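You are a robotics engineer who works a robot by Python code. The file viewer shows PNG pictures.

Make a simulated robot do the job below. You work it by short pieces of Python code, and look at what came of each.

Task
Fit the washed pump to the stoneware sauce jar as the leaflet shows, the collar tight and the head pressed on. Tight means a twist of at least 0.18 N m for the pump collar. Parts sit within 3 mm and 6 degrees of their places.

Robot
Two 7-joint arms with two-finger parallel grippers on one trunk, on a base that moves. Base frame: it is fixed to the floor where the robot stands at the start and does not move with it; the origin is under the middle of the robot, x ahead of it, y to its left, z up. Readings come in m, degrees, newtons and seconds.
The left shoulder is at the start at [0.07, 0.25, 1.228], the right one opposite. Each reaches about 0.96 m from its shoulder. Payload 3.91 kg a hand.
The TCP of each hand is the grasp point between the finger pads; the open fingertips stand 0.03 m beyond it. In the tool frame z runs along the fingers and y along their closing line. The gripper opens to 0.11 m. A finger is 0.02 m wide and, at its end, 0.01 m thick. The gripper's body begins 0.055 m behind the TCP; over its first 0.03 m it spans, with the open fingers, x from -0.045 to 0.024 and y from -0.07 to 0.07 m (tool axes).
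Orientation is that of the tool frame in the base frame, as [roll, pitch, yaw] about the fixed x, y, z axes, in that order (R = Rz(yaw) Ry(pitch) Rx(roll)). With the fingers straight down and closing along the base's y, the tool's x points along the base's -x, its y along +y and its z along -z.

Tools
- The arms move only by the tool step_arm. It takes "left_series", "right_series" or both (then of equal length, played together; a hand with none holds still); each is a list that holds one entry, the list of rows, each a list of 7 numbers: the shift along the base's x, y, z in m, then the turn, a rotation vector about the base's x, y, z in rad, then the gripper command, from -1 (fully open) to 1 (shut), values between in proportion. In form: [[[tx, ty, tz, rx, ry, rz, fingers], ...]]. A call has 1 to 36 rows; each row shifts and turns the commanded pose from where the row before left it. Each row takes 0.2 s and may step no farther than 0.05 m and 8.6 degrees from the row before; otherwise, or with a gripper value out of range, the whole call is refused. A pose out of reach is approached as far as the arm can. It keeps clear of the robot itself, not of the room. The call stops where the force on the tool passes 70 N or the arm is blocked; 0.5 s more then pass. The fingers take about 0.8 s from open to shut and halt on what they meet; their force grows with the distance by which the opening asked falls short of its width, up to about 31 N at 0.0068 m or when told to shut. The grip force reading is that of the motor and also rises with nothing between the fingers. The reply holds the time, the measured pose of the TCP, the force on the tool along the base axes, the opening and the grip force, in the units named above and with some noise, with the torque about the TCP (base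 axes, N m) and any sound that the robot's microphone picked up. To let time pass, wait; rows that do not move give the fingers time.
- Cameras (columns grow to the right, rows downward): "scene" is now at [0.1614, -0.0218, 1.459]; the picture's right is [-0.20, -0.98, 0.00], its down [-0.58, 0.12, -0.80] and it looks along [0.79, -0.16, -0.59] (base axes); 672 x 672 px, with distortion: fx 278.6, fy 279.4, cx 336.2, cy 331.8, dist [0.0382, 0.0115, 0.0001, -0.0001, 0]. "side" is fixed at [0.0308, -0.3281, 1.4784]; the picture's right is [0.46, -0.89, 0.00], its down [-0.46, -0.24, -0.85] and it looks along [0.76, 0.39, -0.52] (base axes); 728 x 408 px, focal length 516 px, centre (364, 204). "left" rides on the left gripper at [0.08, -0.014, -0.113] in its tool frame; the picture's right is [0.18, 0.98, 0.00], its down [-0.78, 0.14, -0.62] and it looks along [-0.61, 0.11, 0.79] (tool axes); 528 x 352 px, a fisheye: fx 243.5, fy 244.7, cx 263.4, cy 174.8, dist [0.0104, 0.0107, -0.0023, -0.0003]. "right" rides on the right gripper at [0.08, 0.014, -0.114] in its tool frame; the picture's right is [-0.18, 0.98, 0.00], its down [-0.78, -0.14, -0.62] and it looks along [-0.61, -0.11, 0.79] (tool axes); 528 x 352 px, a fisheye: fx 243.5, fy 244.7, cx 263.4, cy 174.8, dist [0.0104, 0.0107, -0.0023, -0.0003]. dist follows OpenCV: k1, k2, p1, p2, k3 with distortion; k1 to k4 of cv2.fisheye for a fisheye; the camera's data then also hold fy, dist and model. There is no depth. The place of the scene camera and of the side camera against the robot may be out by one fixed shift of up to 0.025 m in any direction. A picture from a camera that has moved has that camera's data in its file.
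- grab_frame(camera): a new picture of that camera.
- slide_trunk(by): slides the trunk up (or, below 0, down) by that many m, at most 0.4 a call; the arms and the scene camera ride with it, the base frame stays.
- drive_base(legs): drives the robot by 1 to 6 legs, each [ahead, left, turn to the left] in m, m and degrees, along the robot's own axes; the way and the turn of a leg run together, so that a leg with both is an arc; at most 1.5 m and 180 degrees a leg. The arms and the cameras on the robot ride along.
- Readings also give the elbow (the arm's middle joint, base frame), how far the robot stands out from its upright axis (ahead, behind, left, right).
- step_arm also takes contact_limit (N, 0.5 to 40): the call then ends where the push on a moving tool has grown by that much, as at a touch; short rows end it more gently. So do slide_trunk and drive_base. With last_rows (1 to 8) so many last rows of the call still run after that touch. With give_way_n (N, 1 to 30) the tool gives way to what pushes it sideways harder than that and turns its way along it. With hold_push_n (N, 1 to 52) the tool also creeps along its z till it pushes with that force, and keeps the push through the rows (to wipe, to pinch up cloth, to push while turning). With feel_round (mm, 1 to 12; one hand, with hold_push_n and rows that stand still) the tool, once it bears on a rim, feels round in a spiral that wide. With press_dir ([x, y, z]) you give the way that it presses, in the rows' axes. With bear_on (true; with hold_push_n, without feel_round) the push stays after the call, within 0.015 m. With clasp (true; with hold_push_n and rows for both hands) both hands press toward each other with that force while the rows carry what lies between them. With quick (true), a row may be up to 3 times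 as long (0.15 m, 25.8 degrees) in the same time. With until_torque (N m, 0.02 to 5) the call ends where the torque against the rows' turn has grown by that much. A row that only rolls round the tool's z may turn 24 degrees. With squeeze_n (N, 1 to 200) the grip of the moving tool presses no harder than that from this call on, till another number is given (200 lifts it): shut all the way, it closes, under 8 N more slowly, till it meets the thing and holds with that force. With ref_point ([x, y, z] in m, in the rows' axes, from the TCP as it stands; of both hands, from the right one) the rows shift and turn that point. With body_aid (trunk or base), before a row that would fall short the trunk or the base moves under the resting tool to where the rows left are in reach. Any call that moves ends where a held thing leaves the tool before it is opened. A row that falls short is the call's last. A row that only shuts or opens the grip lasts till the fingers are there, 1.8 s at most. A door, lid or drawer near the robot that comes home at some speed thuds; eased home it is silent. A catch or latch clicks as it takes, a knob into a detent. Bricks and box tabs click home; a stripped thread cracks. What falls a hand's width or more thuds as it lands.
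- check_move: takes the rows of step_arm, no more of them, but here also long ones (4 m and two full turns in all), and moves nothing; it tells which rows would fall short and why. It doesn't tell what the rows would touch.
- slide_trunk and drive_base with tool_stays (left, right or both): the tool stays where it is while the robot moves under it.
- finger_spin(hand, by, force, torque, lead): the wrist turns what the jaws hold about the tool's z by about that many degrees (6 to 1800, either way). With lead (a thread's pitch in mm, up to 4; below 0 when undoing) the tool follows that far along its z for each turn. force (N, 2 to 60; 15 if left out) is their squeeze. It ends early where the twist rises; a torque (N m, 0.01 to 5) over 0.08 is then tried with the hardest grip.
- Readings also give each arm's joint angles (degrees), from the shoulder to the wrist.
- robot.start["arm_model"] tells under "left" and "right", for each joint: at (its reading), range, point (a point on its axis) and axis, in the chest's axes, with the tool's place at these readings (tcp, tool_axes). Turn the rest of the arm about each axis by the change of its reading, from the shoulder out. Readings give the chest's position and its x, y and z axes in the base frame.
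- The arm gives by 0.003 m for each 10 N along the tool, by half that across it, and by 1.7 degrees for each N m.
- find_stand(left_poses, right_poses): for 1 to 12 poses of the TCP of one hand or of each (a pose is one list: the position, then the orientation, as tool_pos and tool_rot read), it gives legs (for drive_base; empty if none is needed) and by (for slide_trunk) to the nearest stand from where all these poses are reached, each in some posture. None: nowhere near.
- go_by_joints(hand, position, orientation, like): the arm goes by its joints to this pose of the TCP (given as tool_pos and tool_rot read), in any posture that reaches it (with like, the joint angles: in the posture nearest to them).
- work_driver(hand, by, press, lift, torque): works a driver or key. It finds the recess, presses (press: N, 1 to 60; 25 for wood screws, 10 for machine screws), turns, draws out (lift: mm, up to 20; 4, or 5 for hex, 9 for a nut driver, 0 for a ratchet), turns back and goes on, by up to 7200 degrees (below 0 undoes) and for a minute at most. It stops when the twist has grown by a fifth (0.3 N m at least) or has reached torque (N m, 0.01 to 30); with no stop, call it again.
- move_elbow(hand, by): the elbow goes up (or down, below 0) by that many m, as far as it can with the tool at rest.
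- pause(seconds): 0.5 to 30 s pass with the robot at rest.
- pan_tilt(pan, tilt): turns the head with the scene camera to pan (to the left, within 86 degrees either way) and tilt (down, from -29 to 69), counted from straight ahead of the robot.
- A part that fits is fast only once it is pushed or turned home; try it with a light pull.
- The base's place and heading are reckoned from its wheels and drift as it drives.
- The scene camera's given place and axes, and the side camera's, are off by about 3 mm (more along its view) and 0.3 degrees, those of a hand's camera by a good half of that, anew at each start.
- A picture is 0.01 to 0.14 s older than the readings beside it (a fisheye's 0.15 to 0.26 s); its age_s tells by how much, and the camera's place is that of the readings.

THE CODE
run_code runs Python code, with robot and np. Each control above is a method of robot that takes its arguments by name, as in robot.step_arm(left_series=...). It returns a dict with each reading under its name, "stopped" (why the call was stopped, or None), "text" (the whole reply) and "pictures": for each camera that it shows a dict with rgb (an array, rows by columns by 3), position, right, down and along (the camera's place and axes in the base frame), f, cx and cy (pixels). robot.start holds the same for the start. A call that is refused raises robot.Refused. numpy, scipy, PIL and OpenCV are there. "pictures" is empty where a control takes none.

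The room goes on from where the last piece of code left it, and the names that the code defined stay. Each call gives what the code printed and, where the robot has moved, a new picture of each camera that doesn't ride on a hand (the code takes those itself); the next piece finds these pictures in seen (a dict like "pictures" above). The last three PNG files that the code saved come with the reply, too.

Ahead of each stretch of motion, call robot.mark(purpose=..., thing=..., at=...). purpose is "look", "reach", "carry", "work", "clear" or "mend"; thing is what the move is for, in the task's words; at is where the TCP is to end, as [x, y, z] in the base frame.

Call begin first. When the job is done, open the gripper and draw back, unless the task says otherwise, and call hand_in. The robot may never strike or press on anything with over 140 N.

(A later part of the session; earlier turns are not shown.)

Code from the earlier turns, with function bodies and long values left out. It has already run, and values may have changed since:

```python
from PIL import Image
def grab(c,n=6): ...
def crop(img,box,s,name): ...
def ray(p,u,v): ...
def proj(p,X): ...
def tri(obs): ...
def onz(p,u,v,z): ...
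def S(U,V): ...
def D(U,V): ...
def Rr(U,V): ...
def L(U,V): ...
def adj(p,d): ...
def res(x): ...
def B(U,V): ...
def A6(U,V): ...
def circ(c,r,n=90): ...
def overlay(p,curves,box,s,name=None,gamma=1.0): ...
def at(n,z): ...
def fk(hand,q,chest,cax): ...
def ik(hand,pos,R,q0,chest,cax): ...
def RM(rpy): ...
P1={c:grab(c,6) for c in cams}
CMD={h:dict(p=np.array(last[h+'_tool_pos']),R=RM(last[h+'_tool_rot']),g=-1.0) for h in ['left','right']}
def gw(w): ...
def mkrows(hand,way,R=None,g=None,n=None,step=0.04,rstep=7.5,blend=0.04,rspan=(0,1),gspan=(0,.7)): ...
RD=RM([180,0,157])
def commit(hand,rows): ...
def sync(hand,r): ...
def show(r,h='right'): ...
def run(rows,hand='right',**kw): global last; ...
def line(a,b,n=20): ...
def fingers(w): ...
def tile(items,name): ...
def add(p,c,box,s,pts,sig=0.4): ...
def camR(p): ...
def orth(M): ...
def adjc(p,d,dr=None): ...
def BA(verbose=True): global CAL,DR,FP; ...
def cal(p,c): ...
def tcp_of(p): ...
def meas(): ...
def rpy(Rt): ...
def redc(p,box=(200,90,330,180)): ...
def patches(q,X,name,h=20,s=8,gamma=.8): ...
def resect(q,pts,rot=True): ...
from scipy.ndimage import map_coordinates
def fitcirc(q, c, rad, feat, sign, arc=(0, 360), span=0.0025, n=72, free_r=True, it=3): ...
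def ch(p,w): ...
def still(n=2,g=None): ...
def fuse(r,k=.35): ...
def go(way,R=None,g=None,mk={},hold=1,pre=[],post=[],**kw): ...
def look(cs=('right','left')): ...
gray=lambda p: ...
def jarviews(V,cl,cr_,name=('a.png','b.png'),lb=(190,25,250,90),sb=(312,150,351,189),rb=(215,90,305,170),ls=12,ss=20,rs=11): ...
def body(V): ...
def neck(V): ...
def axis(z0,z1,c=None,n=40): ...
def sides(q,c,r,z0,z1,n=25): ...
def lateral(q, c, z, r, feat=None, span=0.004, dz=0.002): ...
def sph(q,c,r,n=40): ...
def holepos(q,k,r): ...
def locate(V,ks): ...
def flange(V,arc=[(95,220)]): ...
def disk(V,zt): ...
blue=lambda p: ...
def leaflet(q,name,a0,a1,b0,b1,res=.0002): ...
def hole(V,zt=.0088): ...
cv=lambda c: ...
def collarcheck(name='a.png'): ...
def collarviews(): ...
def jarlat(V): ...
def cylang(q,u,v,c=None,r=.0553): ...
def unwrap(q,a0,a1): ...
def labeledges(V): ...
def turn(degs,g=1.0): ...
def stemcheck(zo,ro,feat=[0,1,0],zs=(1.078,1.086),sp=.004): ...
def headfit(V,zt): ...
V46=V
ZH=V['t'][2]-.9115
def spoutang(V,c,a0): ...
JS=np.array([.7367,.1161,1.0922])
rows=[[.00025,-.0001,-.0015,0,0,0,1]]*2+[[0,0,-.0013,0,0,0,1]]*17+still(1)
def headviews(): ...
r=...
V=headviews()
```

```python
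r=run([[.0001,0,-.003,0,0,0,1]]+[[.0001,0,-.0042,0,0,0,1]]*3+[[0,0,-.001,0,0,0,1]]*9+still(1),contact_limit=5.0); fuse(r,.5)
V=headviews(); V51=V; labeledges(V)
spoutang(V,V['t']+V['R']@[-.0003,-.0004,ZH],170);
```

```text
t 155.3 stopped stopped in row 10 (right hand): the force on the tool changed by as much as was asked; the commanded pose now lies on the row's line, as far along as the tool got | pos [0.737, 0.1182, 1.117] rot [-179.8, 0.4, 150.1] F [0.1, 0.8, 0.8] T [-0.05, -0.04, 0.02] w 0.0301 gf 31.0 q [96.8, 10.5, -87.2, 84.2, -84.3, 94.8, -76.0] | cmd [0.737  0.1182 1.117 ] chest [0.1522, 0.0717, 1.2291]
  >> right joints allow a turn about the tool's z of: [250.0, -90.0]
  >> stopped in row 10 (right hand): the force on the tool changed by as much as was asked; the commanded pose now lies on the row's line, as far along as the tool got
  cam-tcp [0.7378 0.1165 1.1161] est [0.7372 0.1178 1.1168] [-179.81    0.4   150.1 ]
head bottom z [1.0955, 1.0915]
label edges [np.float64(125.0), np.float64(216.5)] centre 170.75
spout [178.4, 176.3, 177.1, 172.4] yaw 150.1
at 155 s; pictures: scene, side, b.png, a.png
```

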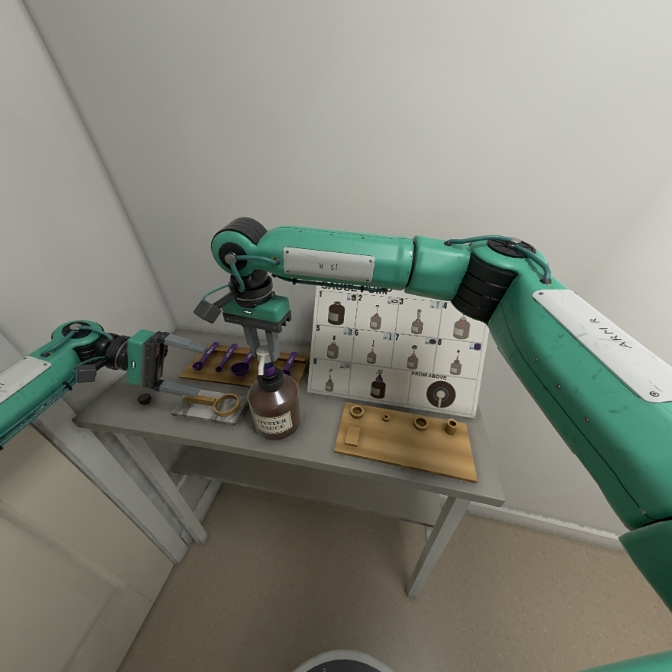

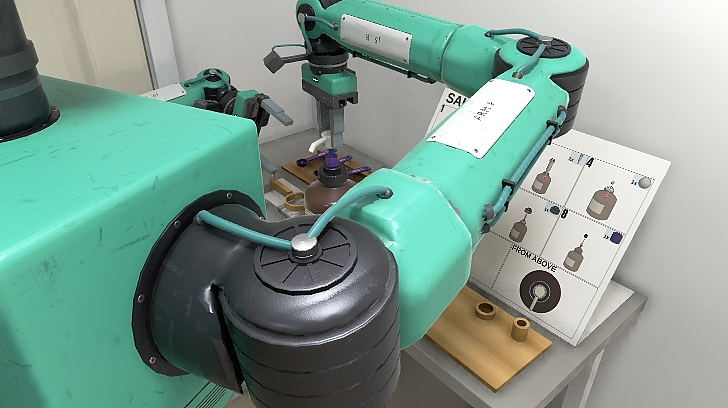

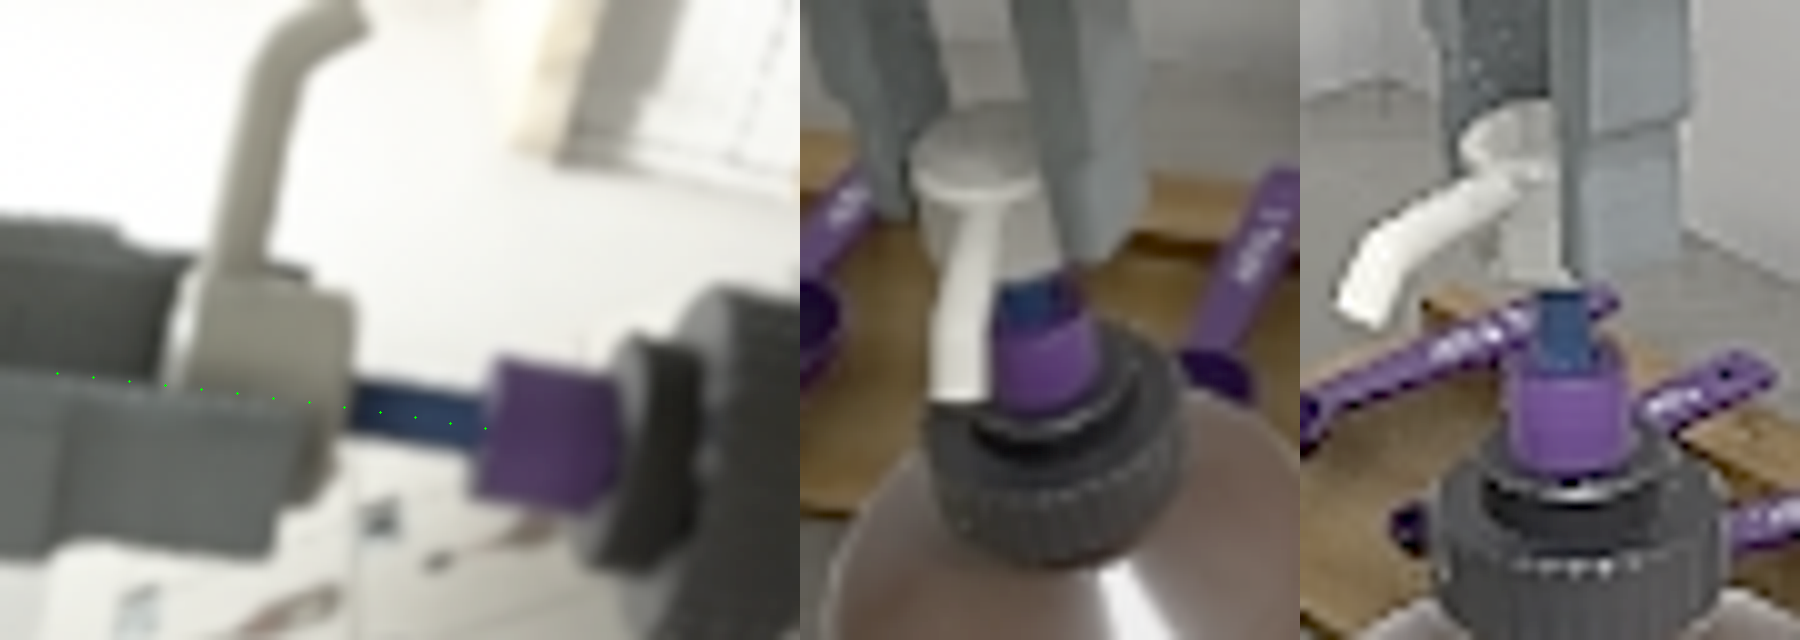

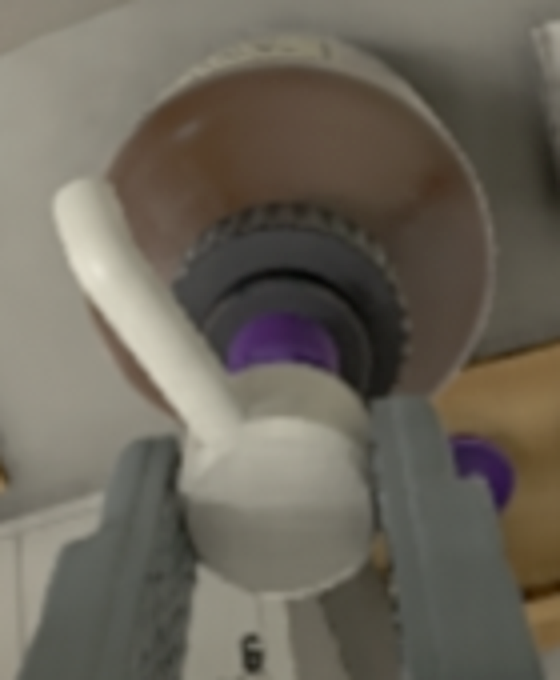

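```python
X,e=tri([(V['left'],135+350/8-.5,8/8-.5),(V['scene'],245+(958-800)/10-.5,335+396/10-.5),(V['side'],305+(1360-1300)/10-.5,120+312/10-.5)]); hc=np.array([.7367,.1166,0]); print(X,e,np.degrees(np.arctan2(*(X-hc)[1::-1]))%360)
ims=[]
for W in (V46,V51):
    c=W['t']+W['R']@[-.0003,-.0004,ZH+.005]; a=np.radians(rpy(W['R'])[2]+20.6); ims.append(overlay(W['right'],[line(c,c+.047*np.array([np.cos(a),np.sin(a),0]))],(190,55,290,180),6))
Image.fromarray(np.hstack(ims)).save('a.png')
```

```text
[0.6832 0.1251 1.0907] [0.0006, 0.0006, 0.0] 170.93451122915386
at 155 s; pictures: a.png
```

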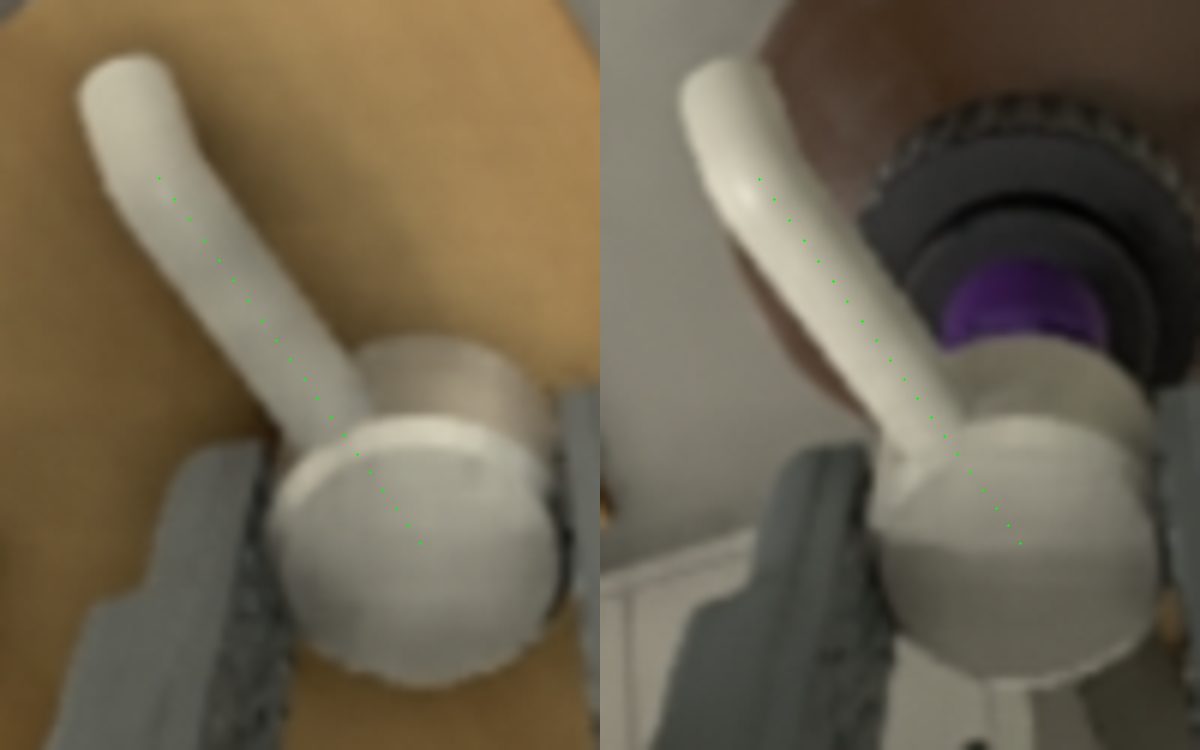

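```python
p0=CMD['right']['p'].copy(); end=[.65,-.07,1.23]
robot.mark(purpose='clear',thing='pump head',at=end)
go([[p0[0],p0[1],1.21],end],RD,-1.0,pre=still(1,gw(.034))+still(2,gw(.052)),mk=dict(blend=.035,rspan=(.4,1),gspan=(.2,.8)),hold=2)
V=look(); V['scene']=cal(grab('scene'),'scene'); V['side']=cal(grab('side'),'side'); V52=V; labeledges(V)
cv=[axis(1.04,1.11,[.737,.1164],n=15)]
a=overlay(V['left'],cv,(135,0,250,90),7,gamma=.8); b=overlay(V['scene'],cv,(245,335,295,398),10,gamma=.7); c=overlay(V['side'],cv,(305,125,355,188),10,gamma=.7)
Image.fromarray(np.hstack([a,b,c])).save('b.png')
Image.fromarray(np.vstack([P1['scene']['rgb'][320:500,120:500],V['scene']['rgb'][320:500,120:500]])).resize((1140,1080),Image.LANCZOS).save('a.png')
```

```text
t 159.2 stopped None | pos [0.6514, -0.0699, 1.2289] rot [179.9, -0.1, 157.2] F [-0.1, 0.5, 0.2] T [0.0, 0.01, -0.02] w 0.1101 gf 0.0 q [107.2, 38.2, -81.4, 108.9, -70.6, 103.2, -83.0] | cmd [ 0.65 -0.07  1.23] chest [0.1534, 0.0701, 1.2291]
  >> right joints allow a turn about the tool's z of: [280.0, -90.0]
  cam-tcp [ 0.6504 -0.0702  1.2275] est [ 0.6503 -0.07    1.2294] [179.96  -0.07 157.06]
label edges [np.float64(125.0), np.float64(216.25)] centre 170.625
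at 159 s; pictures: scene, side, b.png, a.png
```

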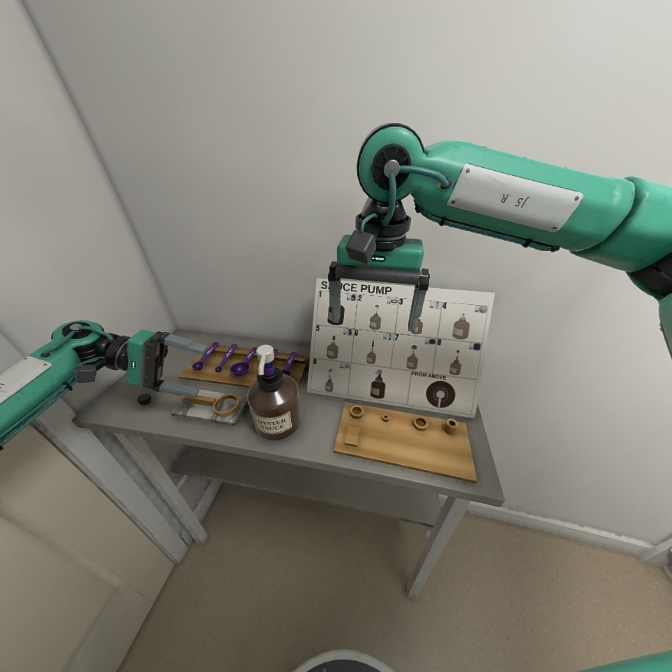

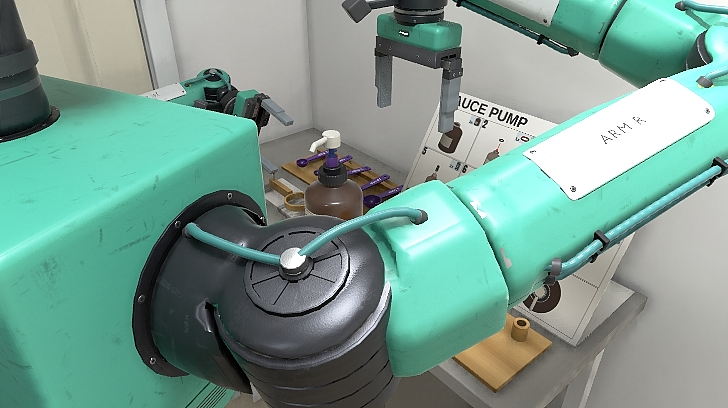

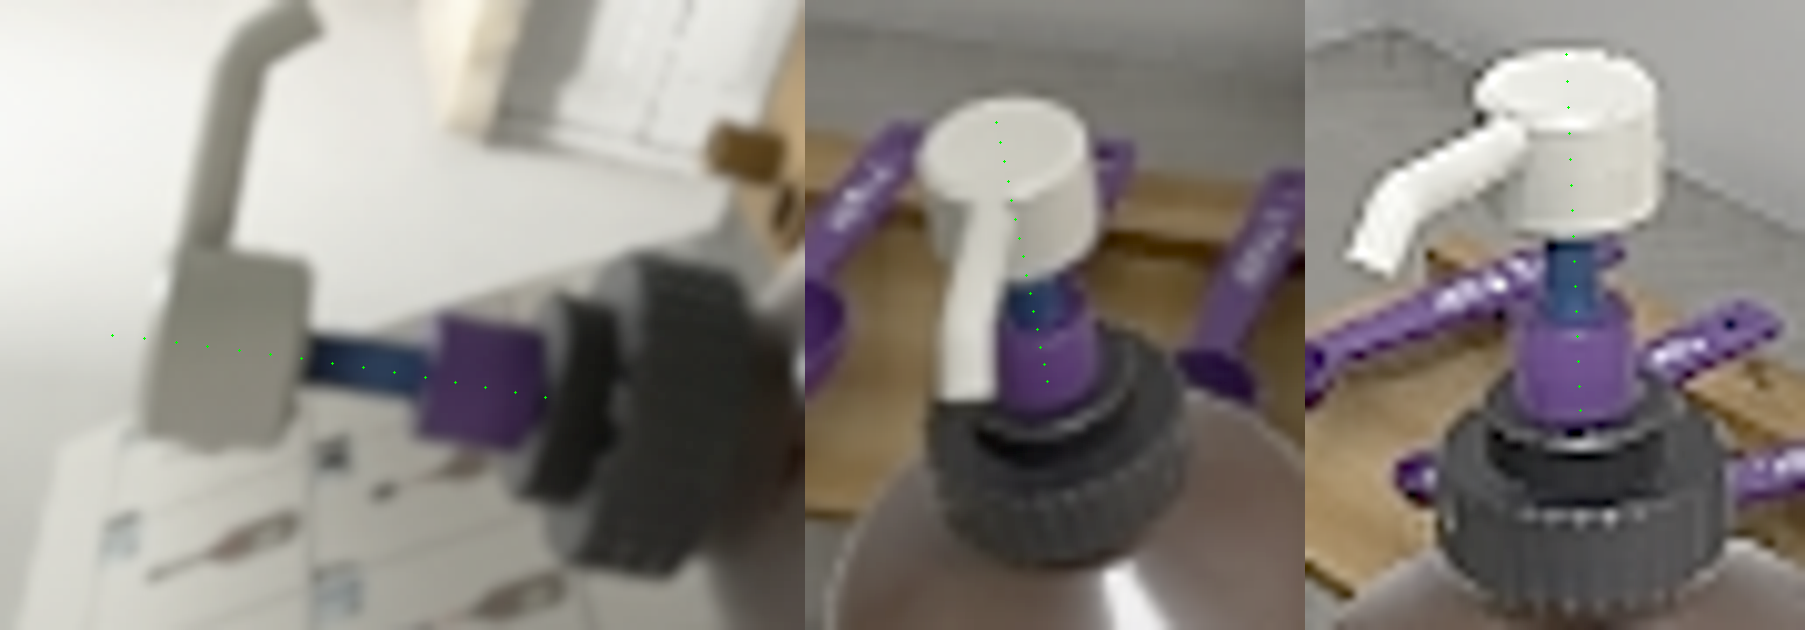

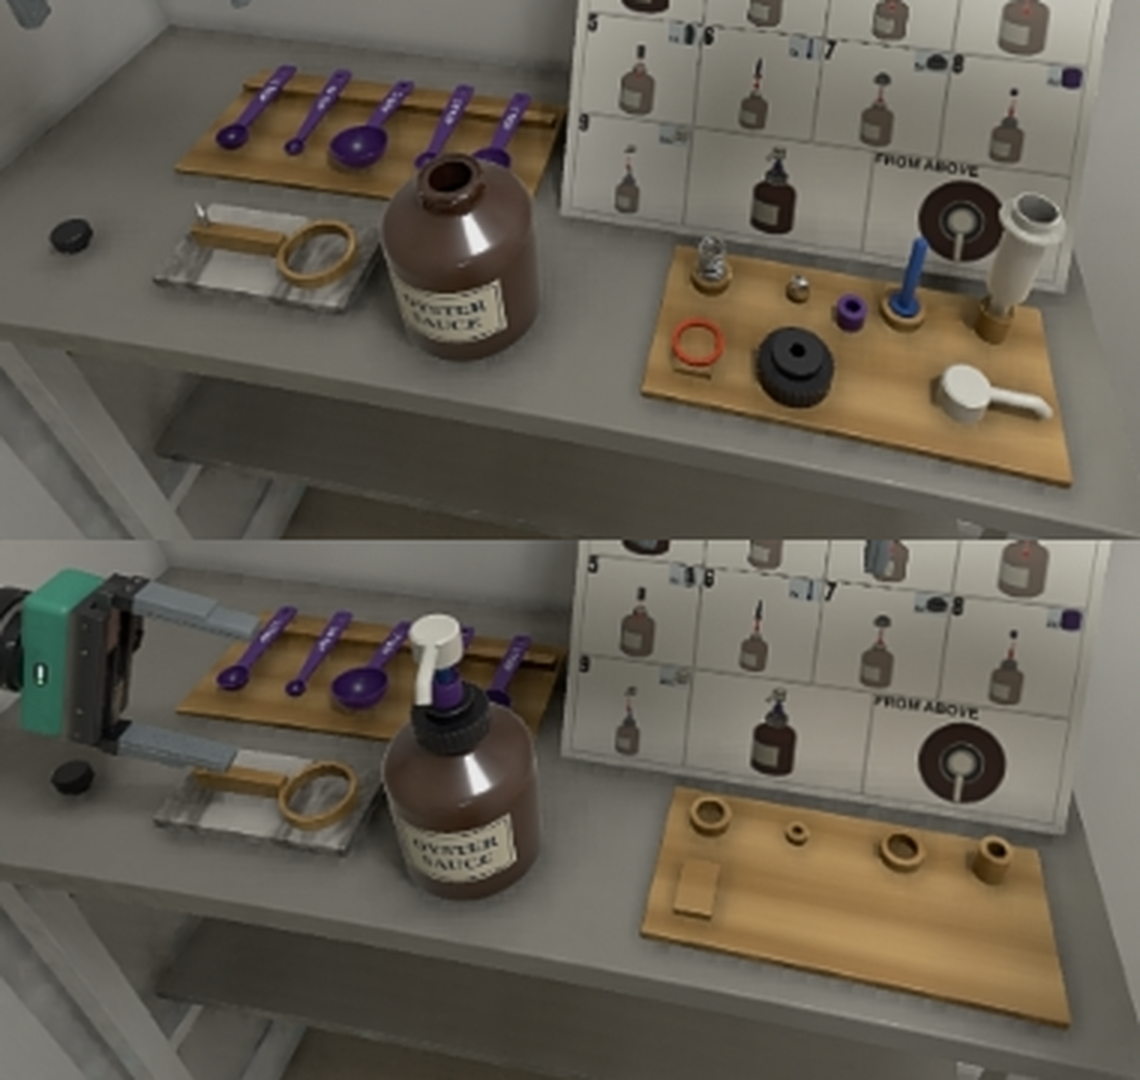

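Request:
hand_in()

```text
Handed in.
```

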